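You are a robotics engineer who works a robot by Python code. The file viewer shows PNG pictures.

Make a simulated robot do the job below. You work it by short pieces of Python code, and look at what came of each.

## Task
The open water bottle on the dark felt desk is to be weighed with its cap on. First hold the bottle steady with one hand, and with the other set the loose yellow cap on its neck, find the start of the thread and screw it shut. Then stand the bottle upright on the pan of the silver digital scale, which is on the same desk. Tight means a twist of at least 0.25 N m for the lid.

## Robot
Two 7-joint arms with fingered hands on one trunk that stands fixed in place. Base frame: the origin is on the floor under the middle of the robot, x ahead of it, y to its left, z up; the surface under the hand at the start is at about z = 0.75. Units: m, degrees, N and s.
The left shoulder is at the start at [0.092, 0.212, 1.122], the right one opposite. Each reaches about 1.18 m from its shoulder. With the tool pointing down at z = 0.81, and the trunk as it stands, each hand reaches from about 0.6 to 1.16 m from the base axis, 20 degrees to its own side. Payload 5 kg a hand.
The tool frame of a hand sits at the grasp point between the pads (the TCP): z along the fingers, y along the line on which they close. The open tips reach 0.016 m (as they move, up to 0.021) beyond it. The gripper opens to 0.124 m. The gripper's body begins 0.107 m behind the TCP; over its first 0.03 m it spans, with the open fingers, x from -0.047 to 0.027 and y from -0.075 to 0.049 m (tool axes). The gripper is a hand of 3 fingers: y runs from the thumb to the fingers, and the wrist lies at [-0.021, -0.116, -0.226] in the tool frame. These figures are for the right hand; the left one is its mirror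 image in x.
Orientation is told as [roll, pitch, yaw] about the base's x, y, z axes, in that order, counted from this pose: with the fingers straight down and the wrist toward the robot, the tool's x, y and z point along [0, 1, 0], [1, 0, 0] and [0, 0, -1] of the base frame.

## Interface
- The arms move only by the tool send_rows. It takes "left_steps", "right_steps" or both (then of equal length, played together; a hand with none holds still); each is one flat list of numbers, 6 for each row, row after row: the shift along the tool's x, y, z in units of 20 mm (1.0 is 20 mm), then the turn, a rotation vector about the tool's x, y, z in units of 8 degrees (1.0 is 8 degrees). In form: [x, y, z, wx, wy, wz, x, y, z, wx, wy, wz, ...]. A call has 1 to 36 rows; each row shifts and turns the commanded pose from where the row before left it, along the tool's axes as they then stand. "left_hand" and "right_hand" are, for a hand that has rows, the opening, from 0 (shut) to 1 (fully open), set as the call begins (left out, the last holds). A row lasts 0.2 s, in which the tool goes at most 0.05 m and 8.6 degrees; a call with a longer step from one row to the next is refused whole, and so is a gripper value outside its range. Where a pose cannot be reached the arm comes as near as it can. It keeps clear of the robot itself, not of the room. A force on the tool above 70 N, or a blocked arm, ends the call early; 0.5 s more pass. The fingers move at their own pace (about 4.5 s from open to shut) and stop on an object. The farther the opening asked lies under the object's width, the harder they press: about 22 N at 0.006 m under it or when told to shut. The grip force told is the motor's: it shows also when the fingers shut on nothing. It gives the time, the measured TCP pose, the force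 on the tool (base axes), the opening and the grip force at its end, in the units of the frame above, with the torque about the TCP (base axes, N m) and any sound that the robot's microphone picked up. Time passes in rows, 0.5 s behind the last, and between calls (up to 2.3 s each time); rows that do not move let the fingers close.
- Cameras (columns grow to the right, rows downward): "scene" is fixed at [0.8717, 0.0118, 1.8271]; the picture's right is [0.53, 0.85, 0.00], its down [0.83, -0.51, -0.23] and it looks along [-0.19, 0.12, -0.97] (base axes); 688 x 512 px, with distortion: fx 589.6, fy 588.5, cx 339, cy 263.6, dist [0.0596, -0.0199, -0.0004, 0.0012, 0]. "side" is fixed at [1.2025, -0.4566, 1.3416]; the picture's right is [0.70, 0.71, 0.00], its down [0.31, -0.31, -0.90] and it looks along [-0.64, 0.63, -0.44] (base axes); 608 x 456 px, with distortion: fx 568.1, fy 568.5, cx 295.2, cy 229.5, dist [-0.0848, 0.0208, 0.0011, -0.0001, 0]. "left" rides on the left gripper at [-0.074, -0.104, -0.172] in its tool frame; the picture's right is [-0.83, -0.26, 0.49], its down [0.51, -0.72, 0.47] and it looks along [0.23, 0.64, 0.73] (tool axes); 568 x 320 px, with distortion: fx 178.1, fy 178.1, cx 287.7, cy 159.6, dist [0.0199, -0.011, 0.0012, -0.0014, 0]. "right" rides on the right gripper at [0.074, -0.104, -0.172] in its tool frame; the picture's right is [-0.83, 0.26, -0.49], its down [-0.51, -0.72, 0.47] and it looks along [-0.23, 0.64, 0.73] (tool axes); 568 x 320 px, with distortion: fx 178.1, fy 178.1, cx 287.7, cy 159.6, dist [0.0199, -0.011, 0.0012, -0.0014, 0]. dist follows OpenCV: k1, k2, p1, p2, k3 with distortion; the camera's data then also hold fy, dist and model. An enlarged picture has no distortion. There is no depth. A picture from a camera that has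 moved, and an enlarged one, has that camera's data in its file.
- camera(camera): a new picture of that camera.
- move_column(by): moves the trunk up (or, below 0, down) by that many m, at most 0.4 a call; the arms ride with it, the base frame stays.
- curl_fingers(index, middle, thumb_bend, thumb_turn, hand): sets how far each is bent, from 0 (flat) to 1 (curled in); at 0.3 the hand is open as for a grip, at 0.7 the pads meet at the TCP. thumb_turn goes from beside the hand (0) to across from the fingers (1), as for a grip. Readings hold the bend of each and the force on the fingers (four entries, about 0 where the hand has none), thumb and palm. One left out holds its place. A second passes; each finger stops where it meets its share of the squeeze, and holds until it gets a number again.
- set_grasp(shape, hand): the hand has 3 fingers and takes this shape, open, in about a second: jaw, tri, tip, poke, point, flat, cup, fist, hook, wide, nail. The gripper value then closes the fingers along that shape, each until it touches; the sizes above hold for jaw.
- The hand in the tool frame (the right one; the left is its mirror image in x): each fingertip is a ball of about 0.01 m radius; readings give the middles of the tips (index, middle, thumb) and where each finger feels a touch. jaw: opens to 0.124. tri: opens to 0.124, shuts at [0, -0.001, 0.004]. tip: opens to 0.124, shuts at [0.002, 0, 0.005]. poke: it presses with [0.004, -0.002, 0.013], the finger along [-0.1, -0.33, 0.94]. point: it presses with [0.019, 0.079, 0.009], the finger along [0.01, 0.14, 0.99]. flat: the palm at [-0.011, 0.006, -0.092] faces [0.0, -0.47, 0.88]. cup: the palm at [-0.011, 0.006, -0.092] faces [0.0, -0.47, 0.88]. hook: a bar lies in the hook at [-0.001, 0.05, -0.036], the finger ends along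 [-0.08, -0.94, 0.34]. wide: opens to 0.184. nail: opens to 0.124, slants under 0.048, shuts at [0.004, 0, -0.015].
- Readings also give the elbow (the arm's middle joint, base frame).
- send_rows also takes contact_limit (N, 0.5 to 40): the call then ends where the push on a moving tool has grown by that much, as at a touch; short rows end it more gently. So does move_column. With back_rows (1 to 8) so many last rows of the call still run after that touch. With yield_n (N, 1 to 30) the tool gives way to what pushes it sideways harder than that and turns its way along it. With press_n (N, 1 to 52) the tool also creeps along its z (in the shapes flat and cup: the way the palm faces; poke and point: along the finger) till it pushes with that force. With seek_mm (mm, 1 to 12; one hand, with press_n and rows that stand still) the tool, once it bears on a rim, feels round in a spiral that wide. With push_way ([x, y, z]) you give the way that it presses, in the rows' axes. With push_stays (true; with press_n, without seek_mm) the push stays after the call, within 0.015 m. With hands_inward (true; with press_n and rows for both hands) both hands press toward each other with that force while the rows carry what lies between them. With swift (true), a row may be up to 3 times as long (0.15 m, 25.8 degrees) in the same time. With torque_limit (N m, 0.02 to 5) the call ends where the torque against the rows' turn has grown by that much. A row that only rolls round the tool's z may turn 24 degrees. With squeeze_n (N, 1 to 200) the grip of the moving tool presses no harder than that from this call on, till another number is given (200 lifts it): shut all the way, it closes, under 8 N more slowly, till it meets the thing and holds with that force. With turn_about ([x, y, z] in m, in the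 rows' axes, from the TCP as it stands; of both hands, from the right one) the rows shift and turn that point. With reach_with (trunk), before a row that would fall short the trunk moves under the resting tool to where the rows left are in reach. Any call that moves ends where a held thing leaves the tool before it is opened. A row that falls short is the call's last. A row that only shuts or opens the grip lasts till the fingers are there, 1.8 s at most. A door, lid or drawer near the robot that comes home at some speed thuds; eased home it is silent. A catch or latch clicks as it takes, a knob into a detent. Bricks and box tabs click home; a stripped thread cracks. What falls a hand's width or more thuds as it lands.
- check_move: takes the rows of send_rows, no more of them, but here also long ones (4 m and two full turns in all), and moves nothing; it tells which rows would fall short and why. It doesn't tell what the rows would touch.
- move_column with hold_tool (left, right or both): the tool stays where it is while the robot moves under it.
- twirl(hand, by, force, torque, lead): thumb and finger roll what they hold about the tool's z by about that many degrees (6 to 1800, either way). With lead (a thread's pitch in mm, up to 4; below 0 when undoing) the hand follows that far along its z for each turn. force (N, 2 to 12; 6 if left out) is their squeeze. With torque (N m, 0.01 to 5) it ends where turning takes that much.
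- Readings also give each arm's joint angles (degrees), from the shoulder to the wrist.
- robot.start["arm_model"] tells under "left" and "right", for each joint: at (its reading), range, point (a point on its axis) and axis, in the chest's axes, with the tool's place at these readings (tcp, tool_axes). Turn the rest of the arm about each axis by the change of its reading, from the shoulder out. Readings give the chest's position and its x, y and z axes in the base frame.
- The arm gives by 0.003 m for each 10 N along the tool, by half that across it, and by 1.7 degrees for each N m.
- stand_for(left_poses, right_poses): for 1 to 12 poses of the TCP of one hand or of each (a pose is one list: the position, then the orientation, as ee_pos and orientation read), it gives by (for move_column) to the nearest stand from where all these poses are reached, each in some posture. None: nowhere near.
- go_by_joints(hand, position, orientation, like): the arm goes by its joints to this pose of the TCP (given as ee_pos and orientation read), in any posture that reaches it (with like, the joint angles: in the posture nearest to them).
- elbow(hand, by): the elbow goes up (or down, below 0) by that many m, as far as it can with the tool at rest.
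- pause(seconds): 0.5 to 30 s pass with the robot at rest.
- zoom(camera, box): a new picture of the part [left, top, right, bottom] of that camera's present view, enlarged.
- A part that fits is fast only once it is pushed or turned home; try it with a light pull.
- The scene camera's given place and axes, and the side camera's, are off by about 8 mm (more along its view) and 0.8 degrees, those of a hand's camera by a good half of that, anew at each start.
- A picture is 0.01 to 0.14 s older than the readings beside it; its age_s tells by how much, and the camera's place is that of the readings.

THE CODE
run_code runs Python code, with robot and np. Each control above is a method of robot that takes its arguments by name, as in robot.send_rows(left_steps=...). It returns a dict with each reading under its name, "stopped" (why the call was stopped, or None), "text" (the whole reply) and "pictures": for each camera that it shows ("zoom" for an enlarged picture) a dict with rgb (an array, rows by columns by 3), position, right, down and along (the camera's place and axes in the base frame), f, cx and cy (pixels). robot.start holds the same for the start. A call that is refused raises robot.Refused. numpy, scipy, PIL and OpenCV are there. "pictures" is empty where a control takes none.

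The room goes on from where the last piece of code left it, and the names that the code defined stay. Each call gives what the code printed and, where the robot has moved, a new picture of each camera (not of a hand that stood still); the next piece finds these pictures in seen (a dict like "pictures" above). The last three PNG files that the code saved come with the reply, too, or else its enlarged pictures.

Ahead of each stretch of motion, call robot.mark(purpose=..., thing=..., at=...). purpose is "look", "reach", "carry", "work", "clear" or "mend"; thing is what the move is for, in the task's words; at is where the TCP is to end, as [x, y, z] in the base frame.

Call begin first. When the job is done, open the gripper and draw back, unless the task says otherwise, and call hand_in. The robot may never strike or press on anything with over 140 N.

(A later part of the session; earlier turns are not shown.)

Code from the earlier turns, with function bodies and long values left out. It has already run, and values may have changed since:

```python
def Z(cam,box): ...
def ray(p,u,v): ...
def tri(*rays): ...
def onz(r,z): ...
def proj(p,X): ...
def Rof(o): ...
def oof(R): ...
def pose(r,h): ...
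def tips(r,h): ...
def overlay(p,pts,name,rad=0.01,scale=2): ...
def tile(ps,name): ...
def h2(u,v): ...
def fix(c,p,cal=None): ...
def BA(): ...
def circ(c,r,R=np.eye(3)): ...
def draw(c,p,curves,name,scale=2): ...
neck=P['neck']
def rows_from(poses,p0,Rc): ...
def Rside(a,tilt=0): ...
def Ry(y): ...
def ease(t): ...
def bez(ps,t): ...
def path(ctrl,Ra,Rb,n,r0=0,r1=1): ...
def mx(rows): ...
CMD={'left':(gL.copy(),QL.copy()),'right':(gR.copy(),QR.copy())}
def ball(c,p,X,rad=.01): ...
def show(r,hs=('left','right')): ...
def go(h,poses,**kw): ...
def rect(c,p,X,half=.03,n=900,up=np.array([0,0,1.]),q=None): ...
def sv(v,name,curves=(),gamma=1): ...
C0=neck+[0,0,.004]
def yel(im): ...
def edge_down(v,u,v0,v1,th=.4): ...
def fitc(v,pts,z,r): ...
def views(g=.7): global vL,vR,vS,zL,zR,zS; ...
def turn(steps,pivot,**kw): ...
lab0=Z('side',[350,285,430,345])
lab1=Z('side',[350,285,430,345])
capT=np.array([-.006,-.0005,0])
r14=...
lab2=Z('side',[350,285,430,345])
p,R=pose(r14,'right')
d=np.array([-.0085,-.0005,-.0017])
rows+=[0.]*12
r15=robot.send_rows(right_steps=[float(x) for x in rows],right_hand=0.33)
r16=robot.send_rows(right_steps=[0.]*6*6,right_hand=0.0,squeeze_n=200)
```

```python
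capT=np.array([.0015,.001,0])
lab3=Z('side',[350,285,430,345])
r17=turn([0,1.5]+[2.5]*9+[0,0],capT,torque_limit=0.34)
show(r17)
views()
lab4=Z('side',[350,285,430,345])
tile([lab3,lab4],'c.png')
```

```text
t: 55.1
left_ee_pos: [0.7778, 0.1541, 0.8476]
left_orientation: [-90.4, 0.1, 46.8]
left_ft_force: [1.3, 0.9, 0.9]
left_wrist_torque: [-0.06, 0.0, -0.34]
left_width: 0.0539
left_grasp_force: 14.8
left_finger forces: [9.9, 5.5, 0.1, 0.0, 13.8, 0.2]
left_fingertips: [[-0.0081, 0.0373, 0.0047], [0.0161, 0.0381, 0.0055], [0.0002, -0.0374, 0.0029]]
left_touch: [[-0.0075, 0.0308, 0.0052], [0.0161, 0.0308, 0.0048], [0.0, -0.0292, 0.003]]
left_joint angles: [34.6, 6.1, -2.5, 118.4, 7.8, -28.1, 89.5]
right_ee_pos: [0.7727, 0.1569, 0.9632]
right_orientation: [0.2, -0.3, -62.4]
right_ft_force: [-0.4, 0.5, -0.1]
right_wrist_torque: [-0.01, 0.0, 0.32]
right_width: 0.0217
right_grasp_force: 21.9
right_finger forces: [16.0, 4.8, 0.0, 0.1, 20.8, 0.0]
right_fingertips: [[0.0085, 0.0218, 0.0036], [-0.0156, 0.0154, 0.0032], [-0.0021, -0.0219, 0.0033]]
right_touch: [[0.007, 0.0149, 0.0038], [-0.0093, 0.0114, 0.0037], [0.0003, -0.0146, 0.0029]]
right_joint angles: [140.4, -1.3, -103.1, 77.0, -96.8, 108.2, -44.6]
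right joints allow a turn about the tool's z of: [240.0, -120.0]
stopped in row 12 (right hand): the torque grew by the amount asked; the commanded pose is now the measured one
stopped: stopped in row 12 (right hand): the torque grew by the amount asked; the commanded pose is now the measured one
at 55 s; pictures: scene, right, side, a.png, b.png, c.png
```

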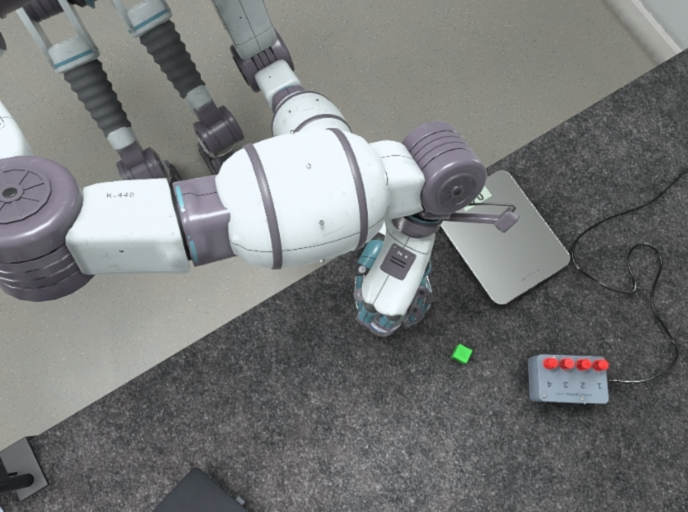

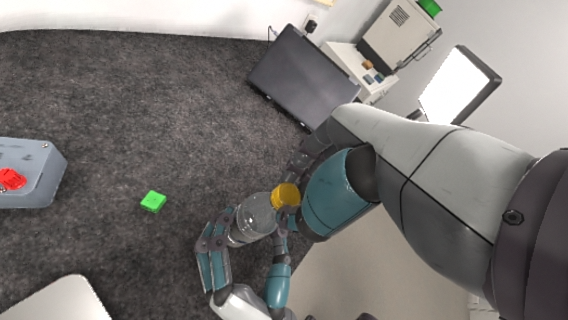

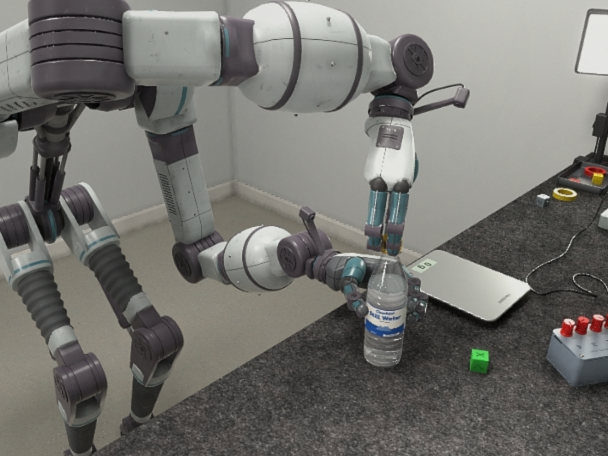

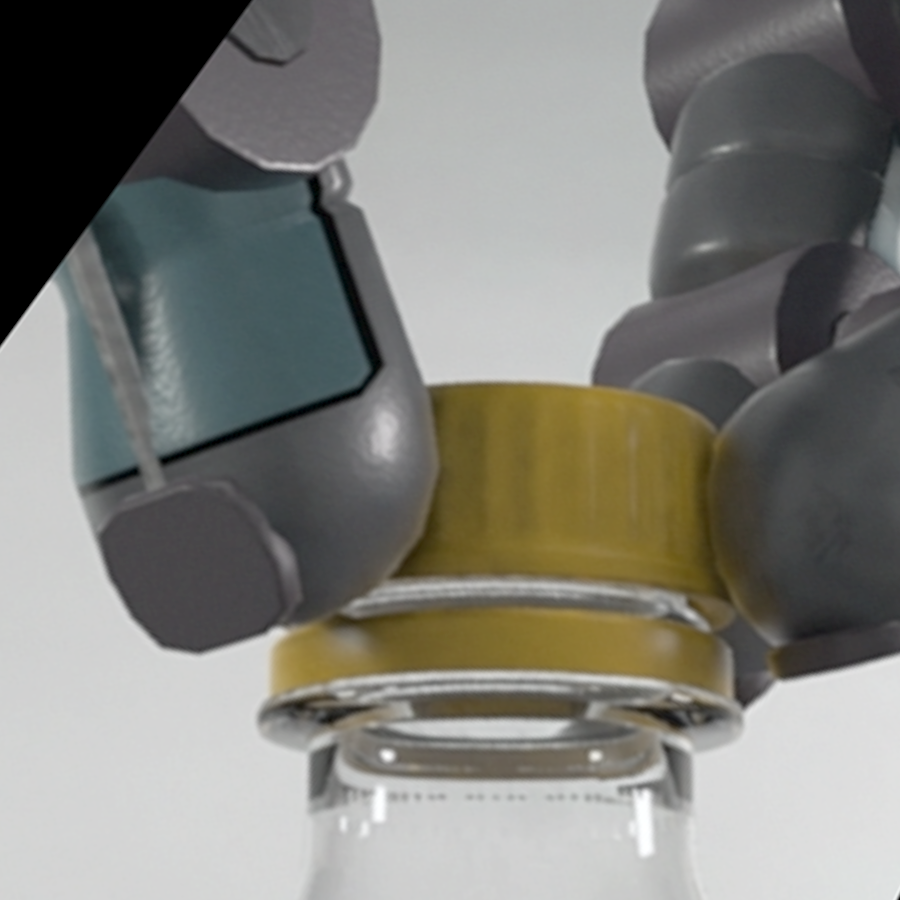

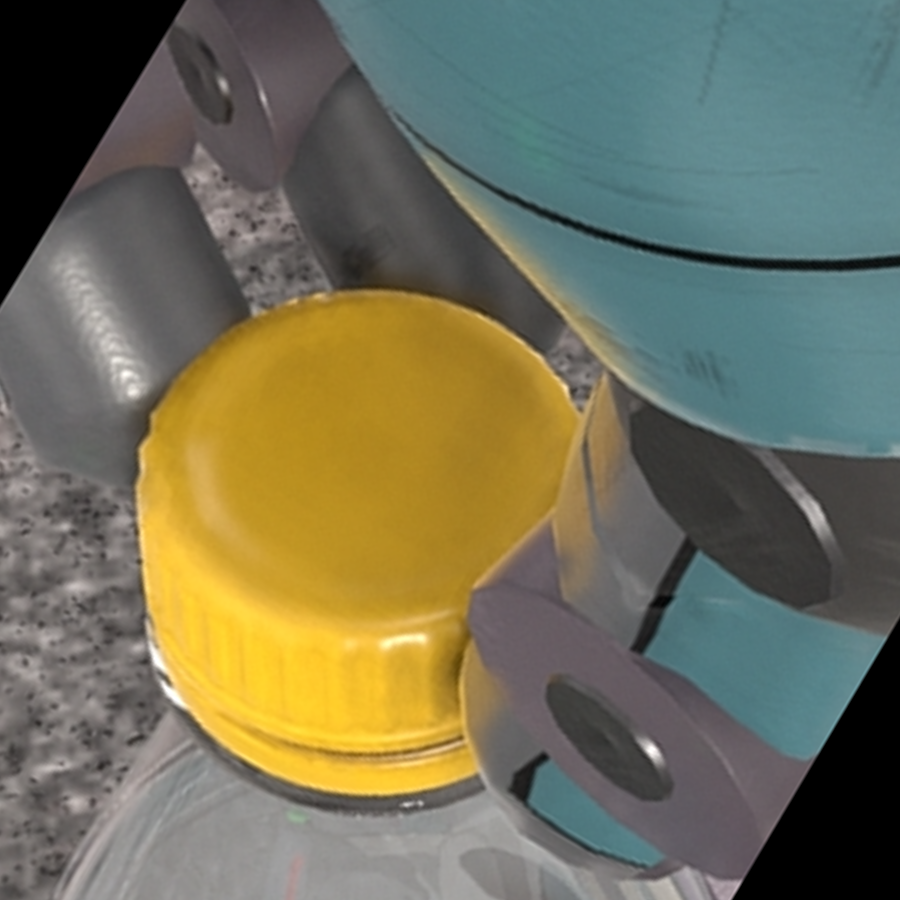

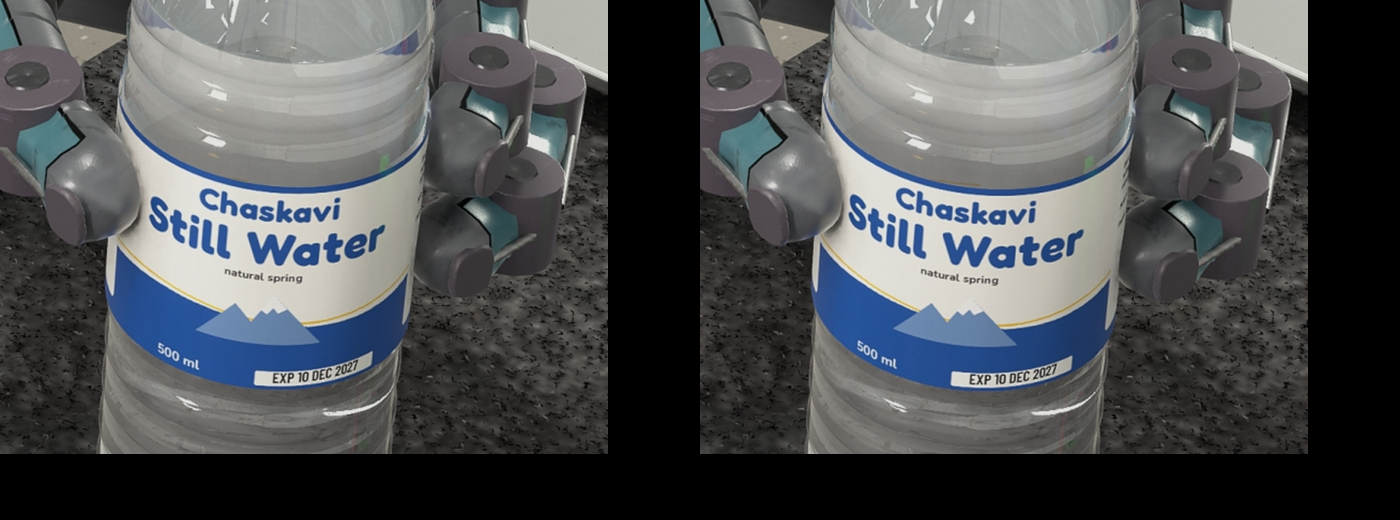

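```python
CMD['right']=pose(r17,'right');p,R=CMD['right']
endR=np.array([.76,-.12,1.10])
pp=[(p,R)]+path([p,p+[0,0,.09],p+[0,-.05,.135],endR],R,Ry(-20),15,.2,1)
rows=rows_from(pp,p,R);print(mx(rows));c=robot.check_move(right_steps=rows);print(c['text'])
for q,_ in pp[:7]: print(q-p)
if 'fall short' not in c['text']:
    robot.mark(purpose='clear',thing='yellow cap',at=[float(x) for x in endR])
    r18=go('right',pp,right_hand=1.0)
    show(r18)
    zL=Z('left',[322,113,442,181]);zS=Z('side',[357,218,425,269])
    sv(rect('left',zL,C0),'a.png',gamma=.8);sv(rect('side',zS,C0),'b.png')
    zc3=Z('scene',[325,255,455,352])
    draw('scene',zc3,[circ(neck+[0,0,.003],.0155)],'c.png',scale=1)
```

```text
(np.float64(39.65275010822285), np.float64(5.251042189520125))
every row is in reach
right fingertips at the last pose, as now bent (base frame): [[0.781, -0.121, 1.097], [0.765, -0.141, 1.097], [0.736, -0.115, 1.098]]
[0. 0. 0.]
[-0.     -0.      0.0034]
[-0.     -0.0004  0.0128]
[-0.     -0.0018  0.0266]
[-0.0001 -0.0053  0.0432]
[-0.0002 -0.0123  0.061 ]
[-0.0006 -0.0241  0.0784]
t: 61.6
left_ee_pos: [0.7771, 0.1544, 0.8452]
left_orientation: [-90.3, 0.0, 47.2]
left_ft_force: [0.8, 0.3, 1.3]
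left_wrist_torque: [-0.03, -0.01, 0.02]
left_width: 0.0536
left_grasp_force: 15.0
left_finger forces: [8.6, 5.2, 0.1, 0.0, 13.6, 0.0]
left_fingertips: [[-0.0081, 0.0373, 0.0047], [0.0161, 0.0381, 0.0055], [-0.0005, -0.0379, 0.0037]]
left_touch: [[-0.0081, 0.0304, 0.0031], [0.0163, 0.0293, 0.0045], [0.0001, -0.0303, 0.0031]]
left_joint angles: [34.6, 5.4, -2.3, 118.6, 7.1, -28.2, 89.4]
right_ee_pos: [0.7572, -0.1232, 1.0989]
right_orientation: [0.4, -0.3, -20.6]
right_ft_force: [-0.2, 0.5, 0.1]
right_wrist_torque: [0.01, 0.02, -0.01]
right_width: 0.1173
right_grasp_force: 0.0
right_finger forces: [0.0, 0.0, 0.0, 0.1, 0.0, 0.0]
right_fingertips: [[0.0084, 0.0689, 0.0058], [-0.0162, 0.0712, 0.0057], [0.0003, -0.072, 0.002]]
right_joint angles: [152.8, 40.5, -100.2, 108.9, -104.3, 89.2, -92.8]
right joints allow a turn about the tool's z of: [220.0, -60.0]
stopped: None
at 63 s; pictures: scene, right, side, a.png, b.png, c.png
```

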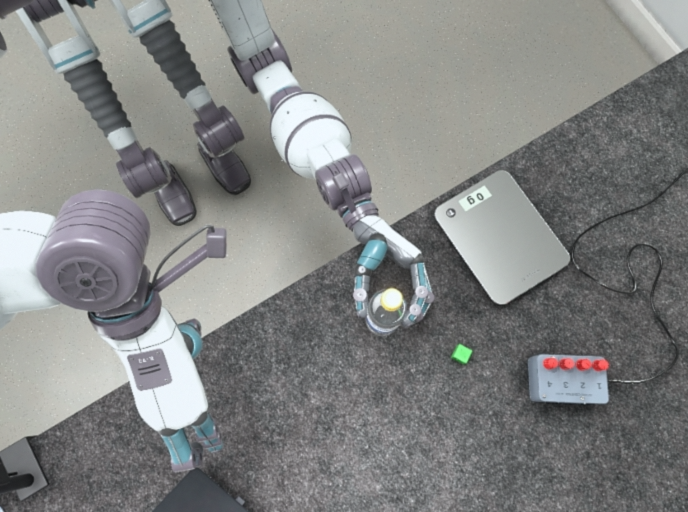

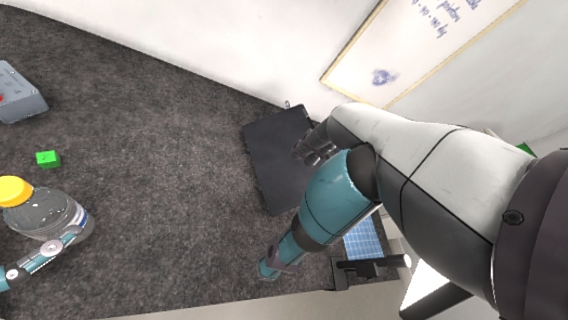

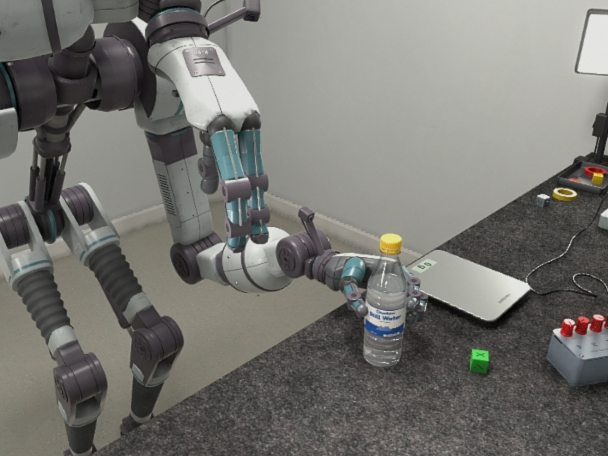

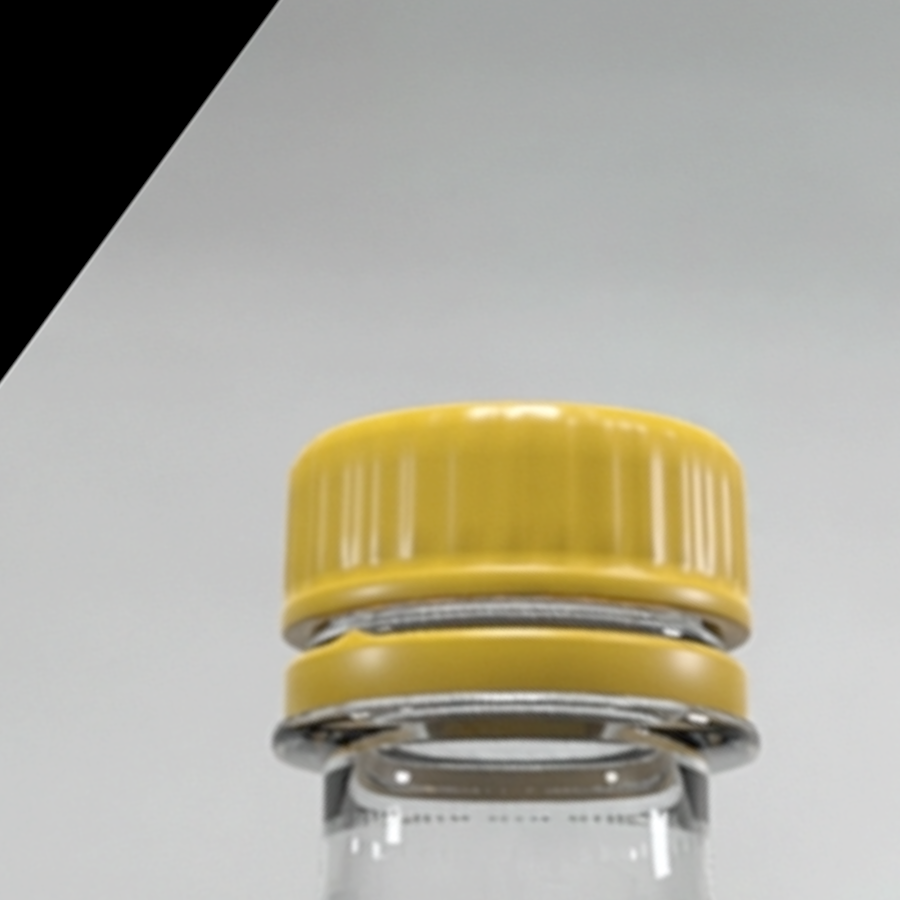

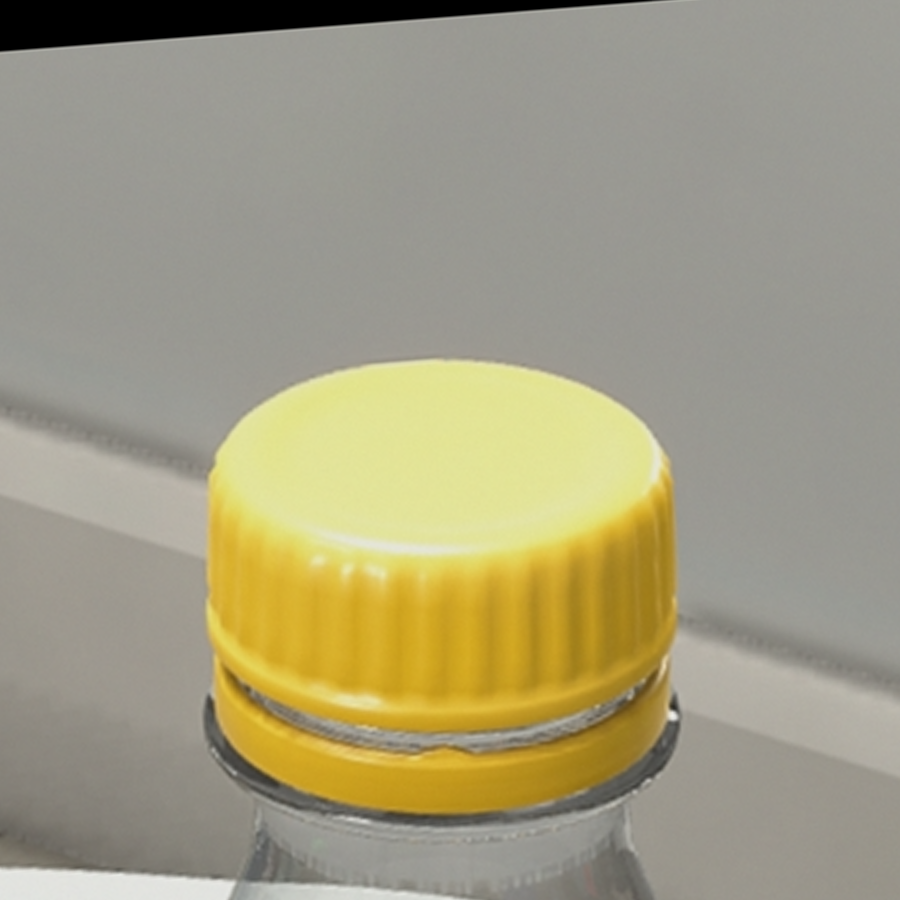

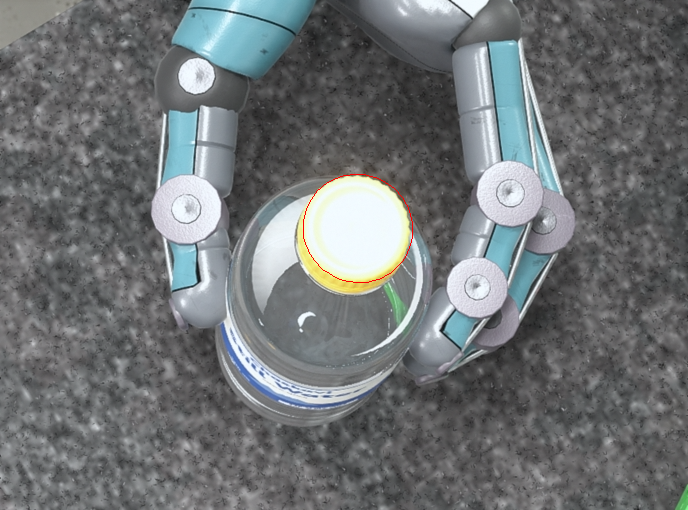

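```python
p,R=CMD['left']
endL=p+np.array([-.002,.2706,.018+.009])
pp=path([p,p+[0,0,.07],p+[0,.13,.055],endL+[0,0,.04],endL],R,R,22)
rows=rows_from(pp,p,R);print(mx(rows));c=robot.check_move(left_steps=rows);print(c['text'])
print(np.array([q-p for q,_ in pp]))
if 'fall short' not in c['text']:
    robot.mark(purpose='carry',thing='water bottle',at=[float(x) for x in endL-[0,0,.009]])
    r19=go('left',pp)
    show(r19,['left'])
    zS=Z('side',[360,170,580,335]);zc4=Z('scene',[410,150,610,300])
```

```text
(np.float64(27.502752527905628), np.float64(0.0))
every row is in reach
left fingertips at the last pose, as now bent (base frame): [[0.807, 0.449, 0.881], [0.808, 0.45, 0.857], [0.756, 0.395, 0.873]]
[[-0.      0.      0.0017]
 [-0.      0.0004  0.0063]
 [-0.      0.0019  0.0129]
 [-0.      0.0056  0.0208]
 [-0.      0.0124  0.029 ]
 [-0.      0.0231  0.0366]
 [-0.0001  0.038   0.0433]
 [-0.0002  0.0572  0.0487]
 [-0.0003  0.0802  0.0527]
 [-0.0004  0.106   0.0552]
 [-0.0006  0.1333  0.0566]
 [-0.0008  0.1608  0.0567]
 [-0.0011  0.187   0.0558]
 [-0.0013  0.2106  0.0539]
 [-0.0015  0.2305  0.0511]
 [-0.0017  0.2461  0.0475]
 [-0.0018  0.2574  0.0433]
 [-0.0019  0.2646  0.0388]
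 [-0.002   0.2685  0.0344]
 [-0.002   0.2702  0.0306]
 [-0.002   0.2706  0.028 ]
 [-0.002   0.2706  0.027 ]]
t: 70.2
left_ee_pos: [0.7776, 0.4245, 0.8731]
left_orientation: [-90.3, 0.1, 47.2]
left_ft_force: [0.1, 0.4, -4.6]
left_wrist_torque: [-0.02, -0.05, -0.01]
left_width: 0.0536
left_grasp_force: 15.7
left_finger forces: [9.0, 5.2, 0.1, 0.0, 14.3, 0.0]
left_fingertips: [[-0.0081, 0.0373, 0.0047], [0.016, 0.0372, 0.0053], [-0.0005, -0.0379, 0.0037]]
left_touch: [[-0.008, 0.0296, 0.0034], [0.0157, 0.0294, 0.0023], [-0.0001, -0.0302, 0.0031]]
left_joint angles: [30.1, 41.0, 6.9, 109.5, 33.8, -14.8, 99.0]
left joints allow a turn about the tool's z of: [360.0, -180.0]
stopped: None
at 71 s; pictures: scene, left, side, 137_zoom.png, 138_zoom.png
```

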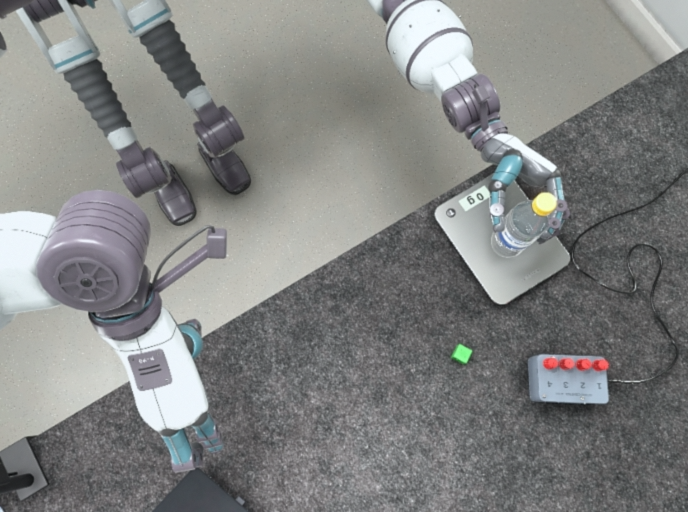

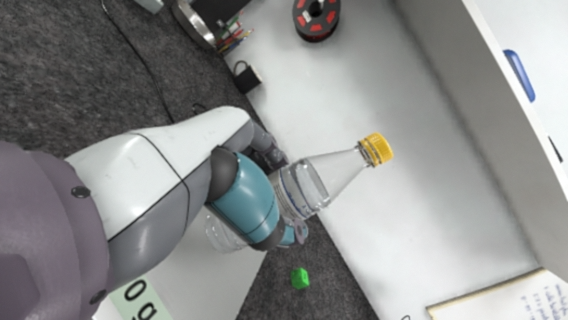

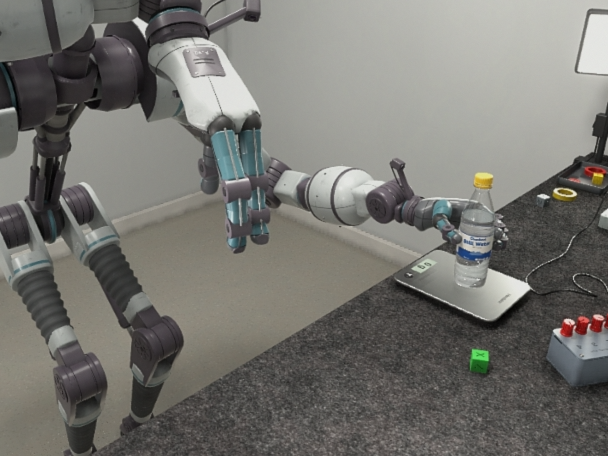

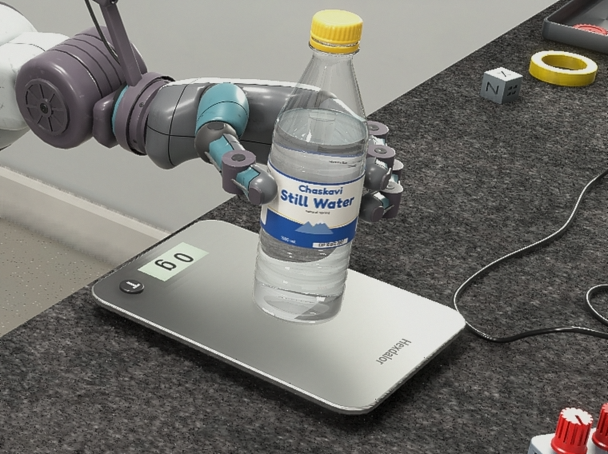

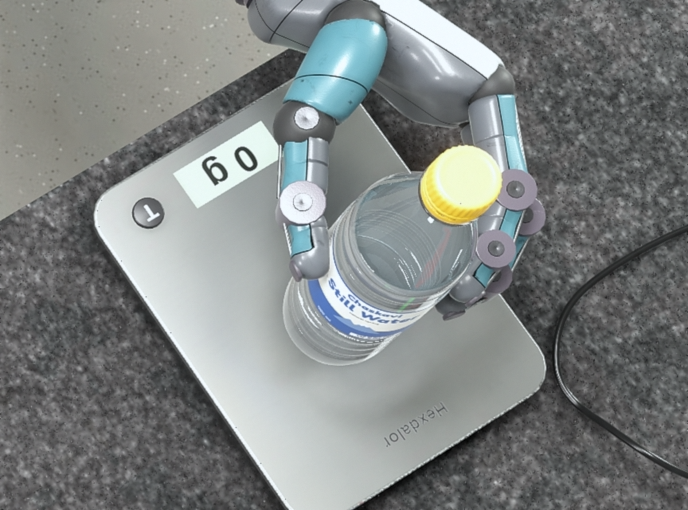

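```python
print(tri(ray(fix('side',zS),337,18),ray(fix('scene',zc4),467,179)))
p,R=CMD['left']
dz=np.cumsum([.0015,.002,.002,.0015,.001]+[.0007]*9)
r20=go('left',[(p-[0,0,z],R) for z in dz],contact_limit=3.6)
show(r20,['left'])
zS=Z('side',[360,170,580,335])
```

```text
(array([0.7749, 0.4265, 0.9915]), [0.00015001059268836367, 0.00015001059268836034])
t: 75.2
left_ee_pos: [0.7808, 0.4251, 0.8646]
left_orientation: [-90.3, 0.0, 47.2]
left_ft_force: [0.9, -0.2, -1.7]
left_wrist_torque: [0.0, 0.0, 0.03]
left_width: 0.0533
left_grasp_force: 15.4
left_finger forces: [9.4, 4.3, 0.1, 0.0, 14.4, 0.0]
left_fingertips: [[-0.0084, 0.0354, 0.0053], [0.016, 0.0372, 0.0053], [-0.0007, -0.0378, 0.0038]]
left_touch: [[-0.008, 0.03, 0.0027], [0.0153, 0.0289, 0.0033], [-0.0004, -0.031, 0.0024]]
left_joint angles: [30.1, 40.9, 6.3, 108.7, 33.9, -13.8, 98.6]
left joints allow a turn about the tool's z of: [360.0, -180.0]
stopped in row 10 (left hand): the force on the tool changed by as much as was asked; the commanded pose now lies on the row's line, as far along as the tool got
stopped: stopped in row 10 (left hand): the force on the tool changed by as much as was asked; the commanded pose now lies on the row's line, as far along as the tool got
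at 76 s; pictures: scene, left, side, 141_zoom.png
```

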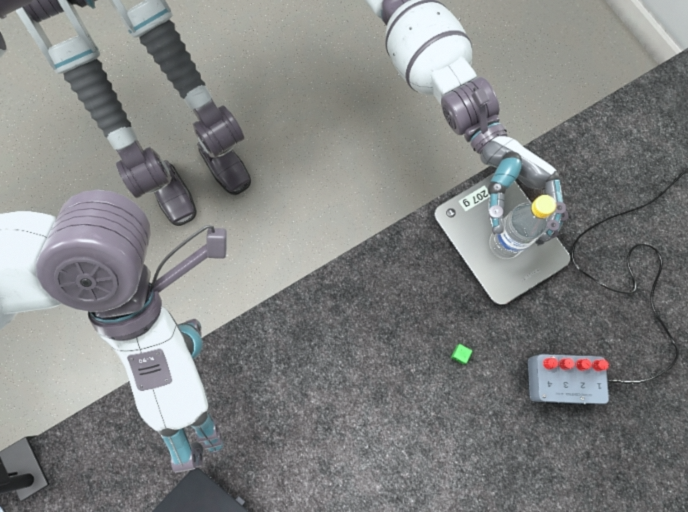

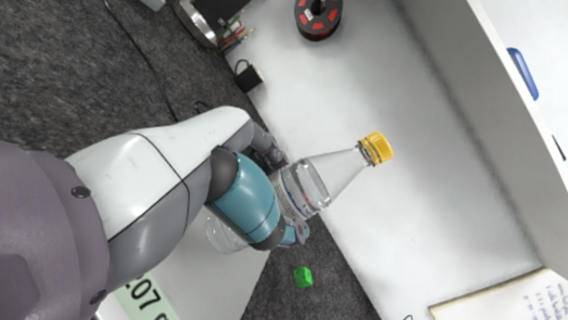

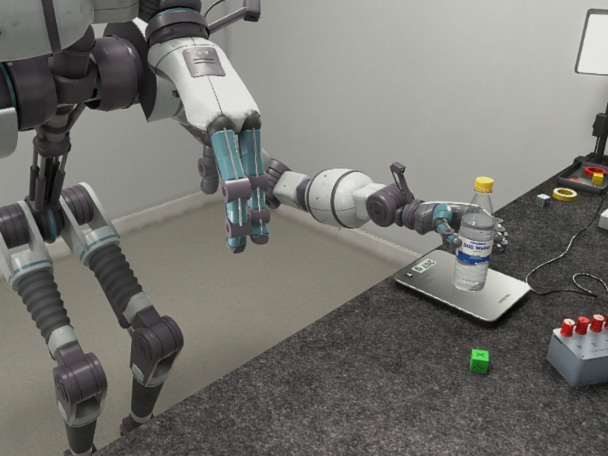

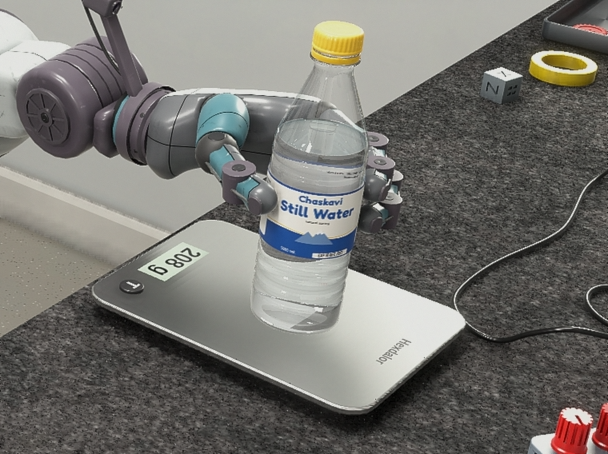

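```python
CMD['left']=pose(r20,'left');p,R=CMD['left']
endL=p-R[:,2]*.16+[0,0,.09]
robot.mark(purpose='clear',thing='water bottle',at=[float(x) for x in endL])
r21=go('left',[(p,R)],left_hand=1.0)
print(r21['left_width'],r21['left_finger forces'])
pp=path([p,p-R[:,2]*.09,p-R[:,2]*.14+[0,0,.02],endL],R,R,14)
c=robot.check_move(left_steps=rows_from(pp,p,R));print(c['text'])
if r21['left_width']>.085 and 'fall short' not in c['text']:
    r22=go('left',pp);show(r22)
zS=Z('side',[360,170,580,335]);zc4=Z('scene',[410,160,610,310]);zS2=Z('side',[455,168,515,213])
```

```text
0.119 [0.0, 0.0, 0.1, 0.0, 0.0, 0.0]
every row is in reach
left fingertips at the last pose, as now bent (base frame): [[0.712, 0.583, 0.961], [0.714, 0.583, 0.937], [0.613, 0.479, 0.953]]
t: 82.7
left_ee_pos: [0.662, 0.534, 0.954]
left_orientation: [-90.2, 0.1, 47.2]
left_ft_force: [-0.3, 0.1, 0.3]
left_wrist_torque: [0.01, -0.01, 0.04]
left_width: 0.119
left_grasp_force: 0.0
left_finger forces: [0.0, 0.1, 0.1, 0.0, 0.0, 0.0]
left_fingertips: [[-0.0076, 0.0715, 0.0045], [0.0159, 0.0719, 0.0051], [0.0009, -0.0723, 0.0012]]
left_joint angles: [-1.2, 57.1, 32.6, 117.0, 48.7, -5.3, 104.6]
right_ee_pos: [0.7574, -0.1231, 1.0992]
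right_orientation: [0.4, -0.2, -20.7]
right_ft_force: [0.3, -0.1, 0.1]
right_wrist_torque: [-0.01, 0.0, -0.04]
right_width: 0.1173
right_grasp_force: 0.1
right_finger forces: [0.0, 0.1, 0.0, 0.1, 0.1, 0.0]
right_fingertips: [[0.0084, 0.0689, 0.0058], [-0.0162, 0.0712, 0.0057], [0.0003, -0.072, 0.002]]
right_joint angles: [152.7, 40.5, -100.2, 108.9, -104.3, 89.2, -92.7]
left joints allow a turn about the tool's z of: [360.0, -140.0]
stopped: None
at 84 s; pictures: scene, left, side, 146_zoom.png, 147_zoom.png, 148_zoom.png
```

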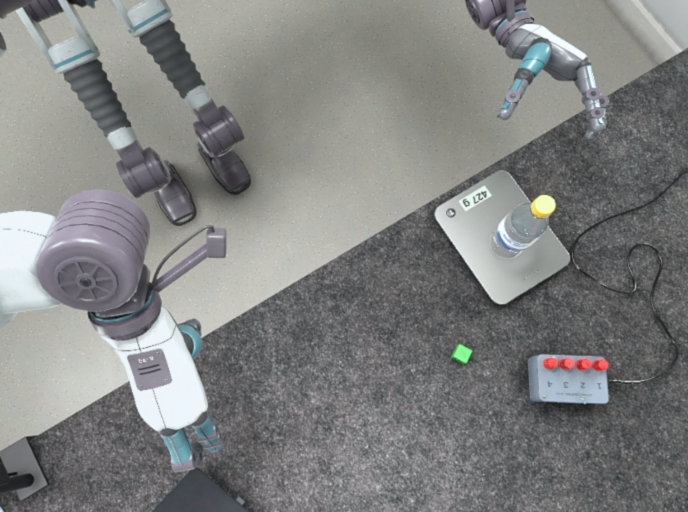

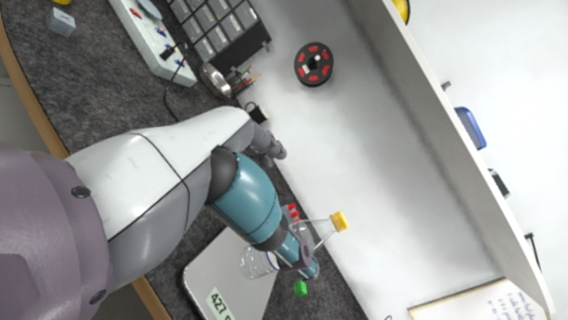

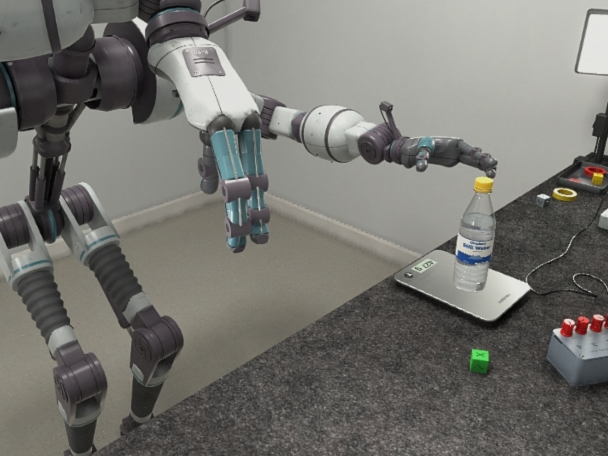

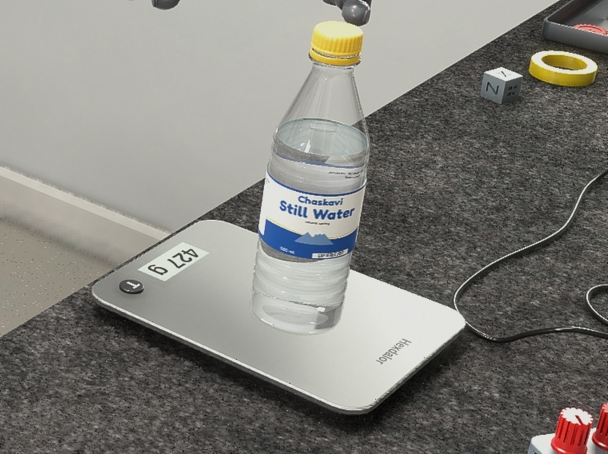

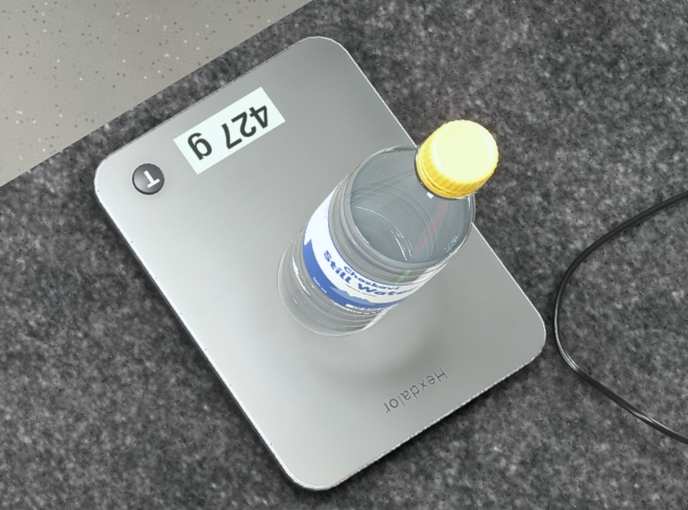

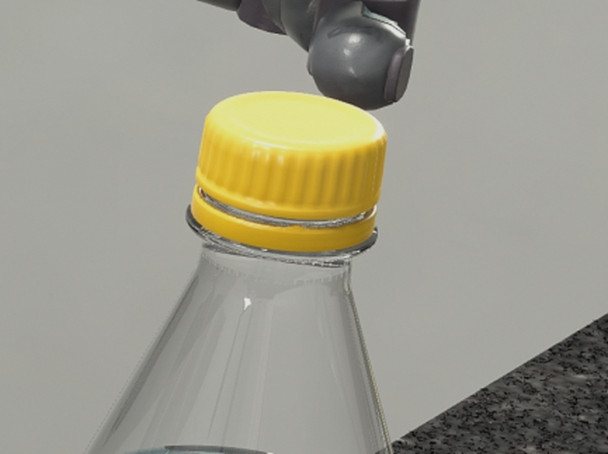

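Request:
hand_in()

```text
Handed in.
```

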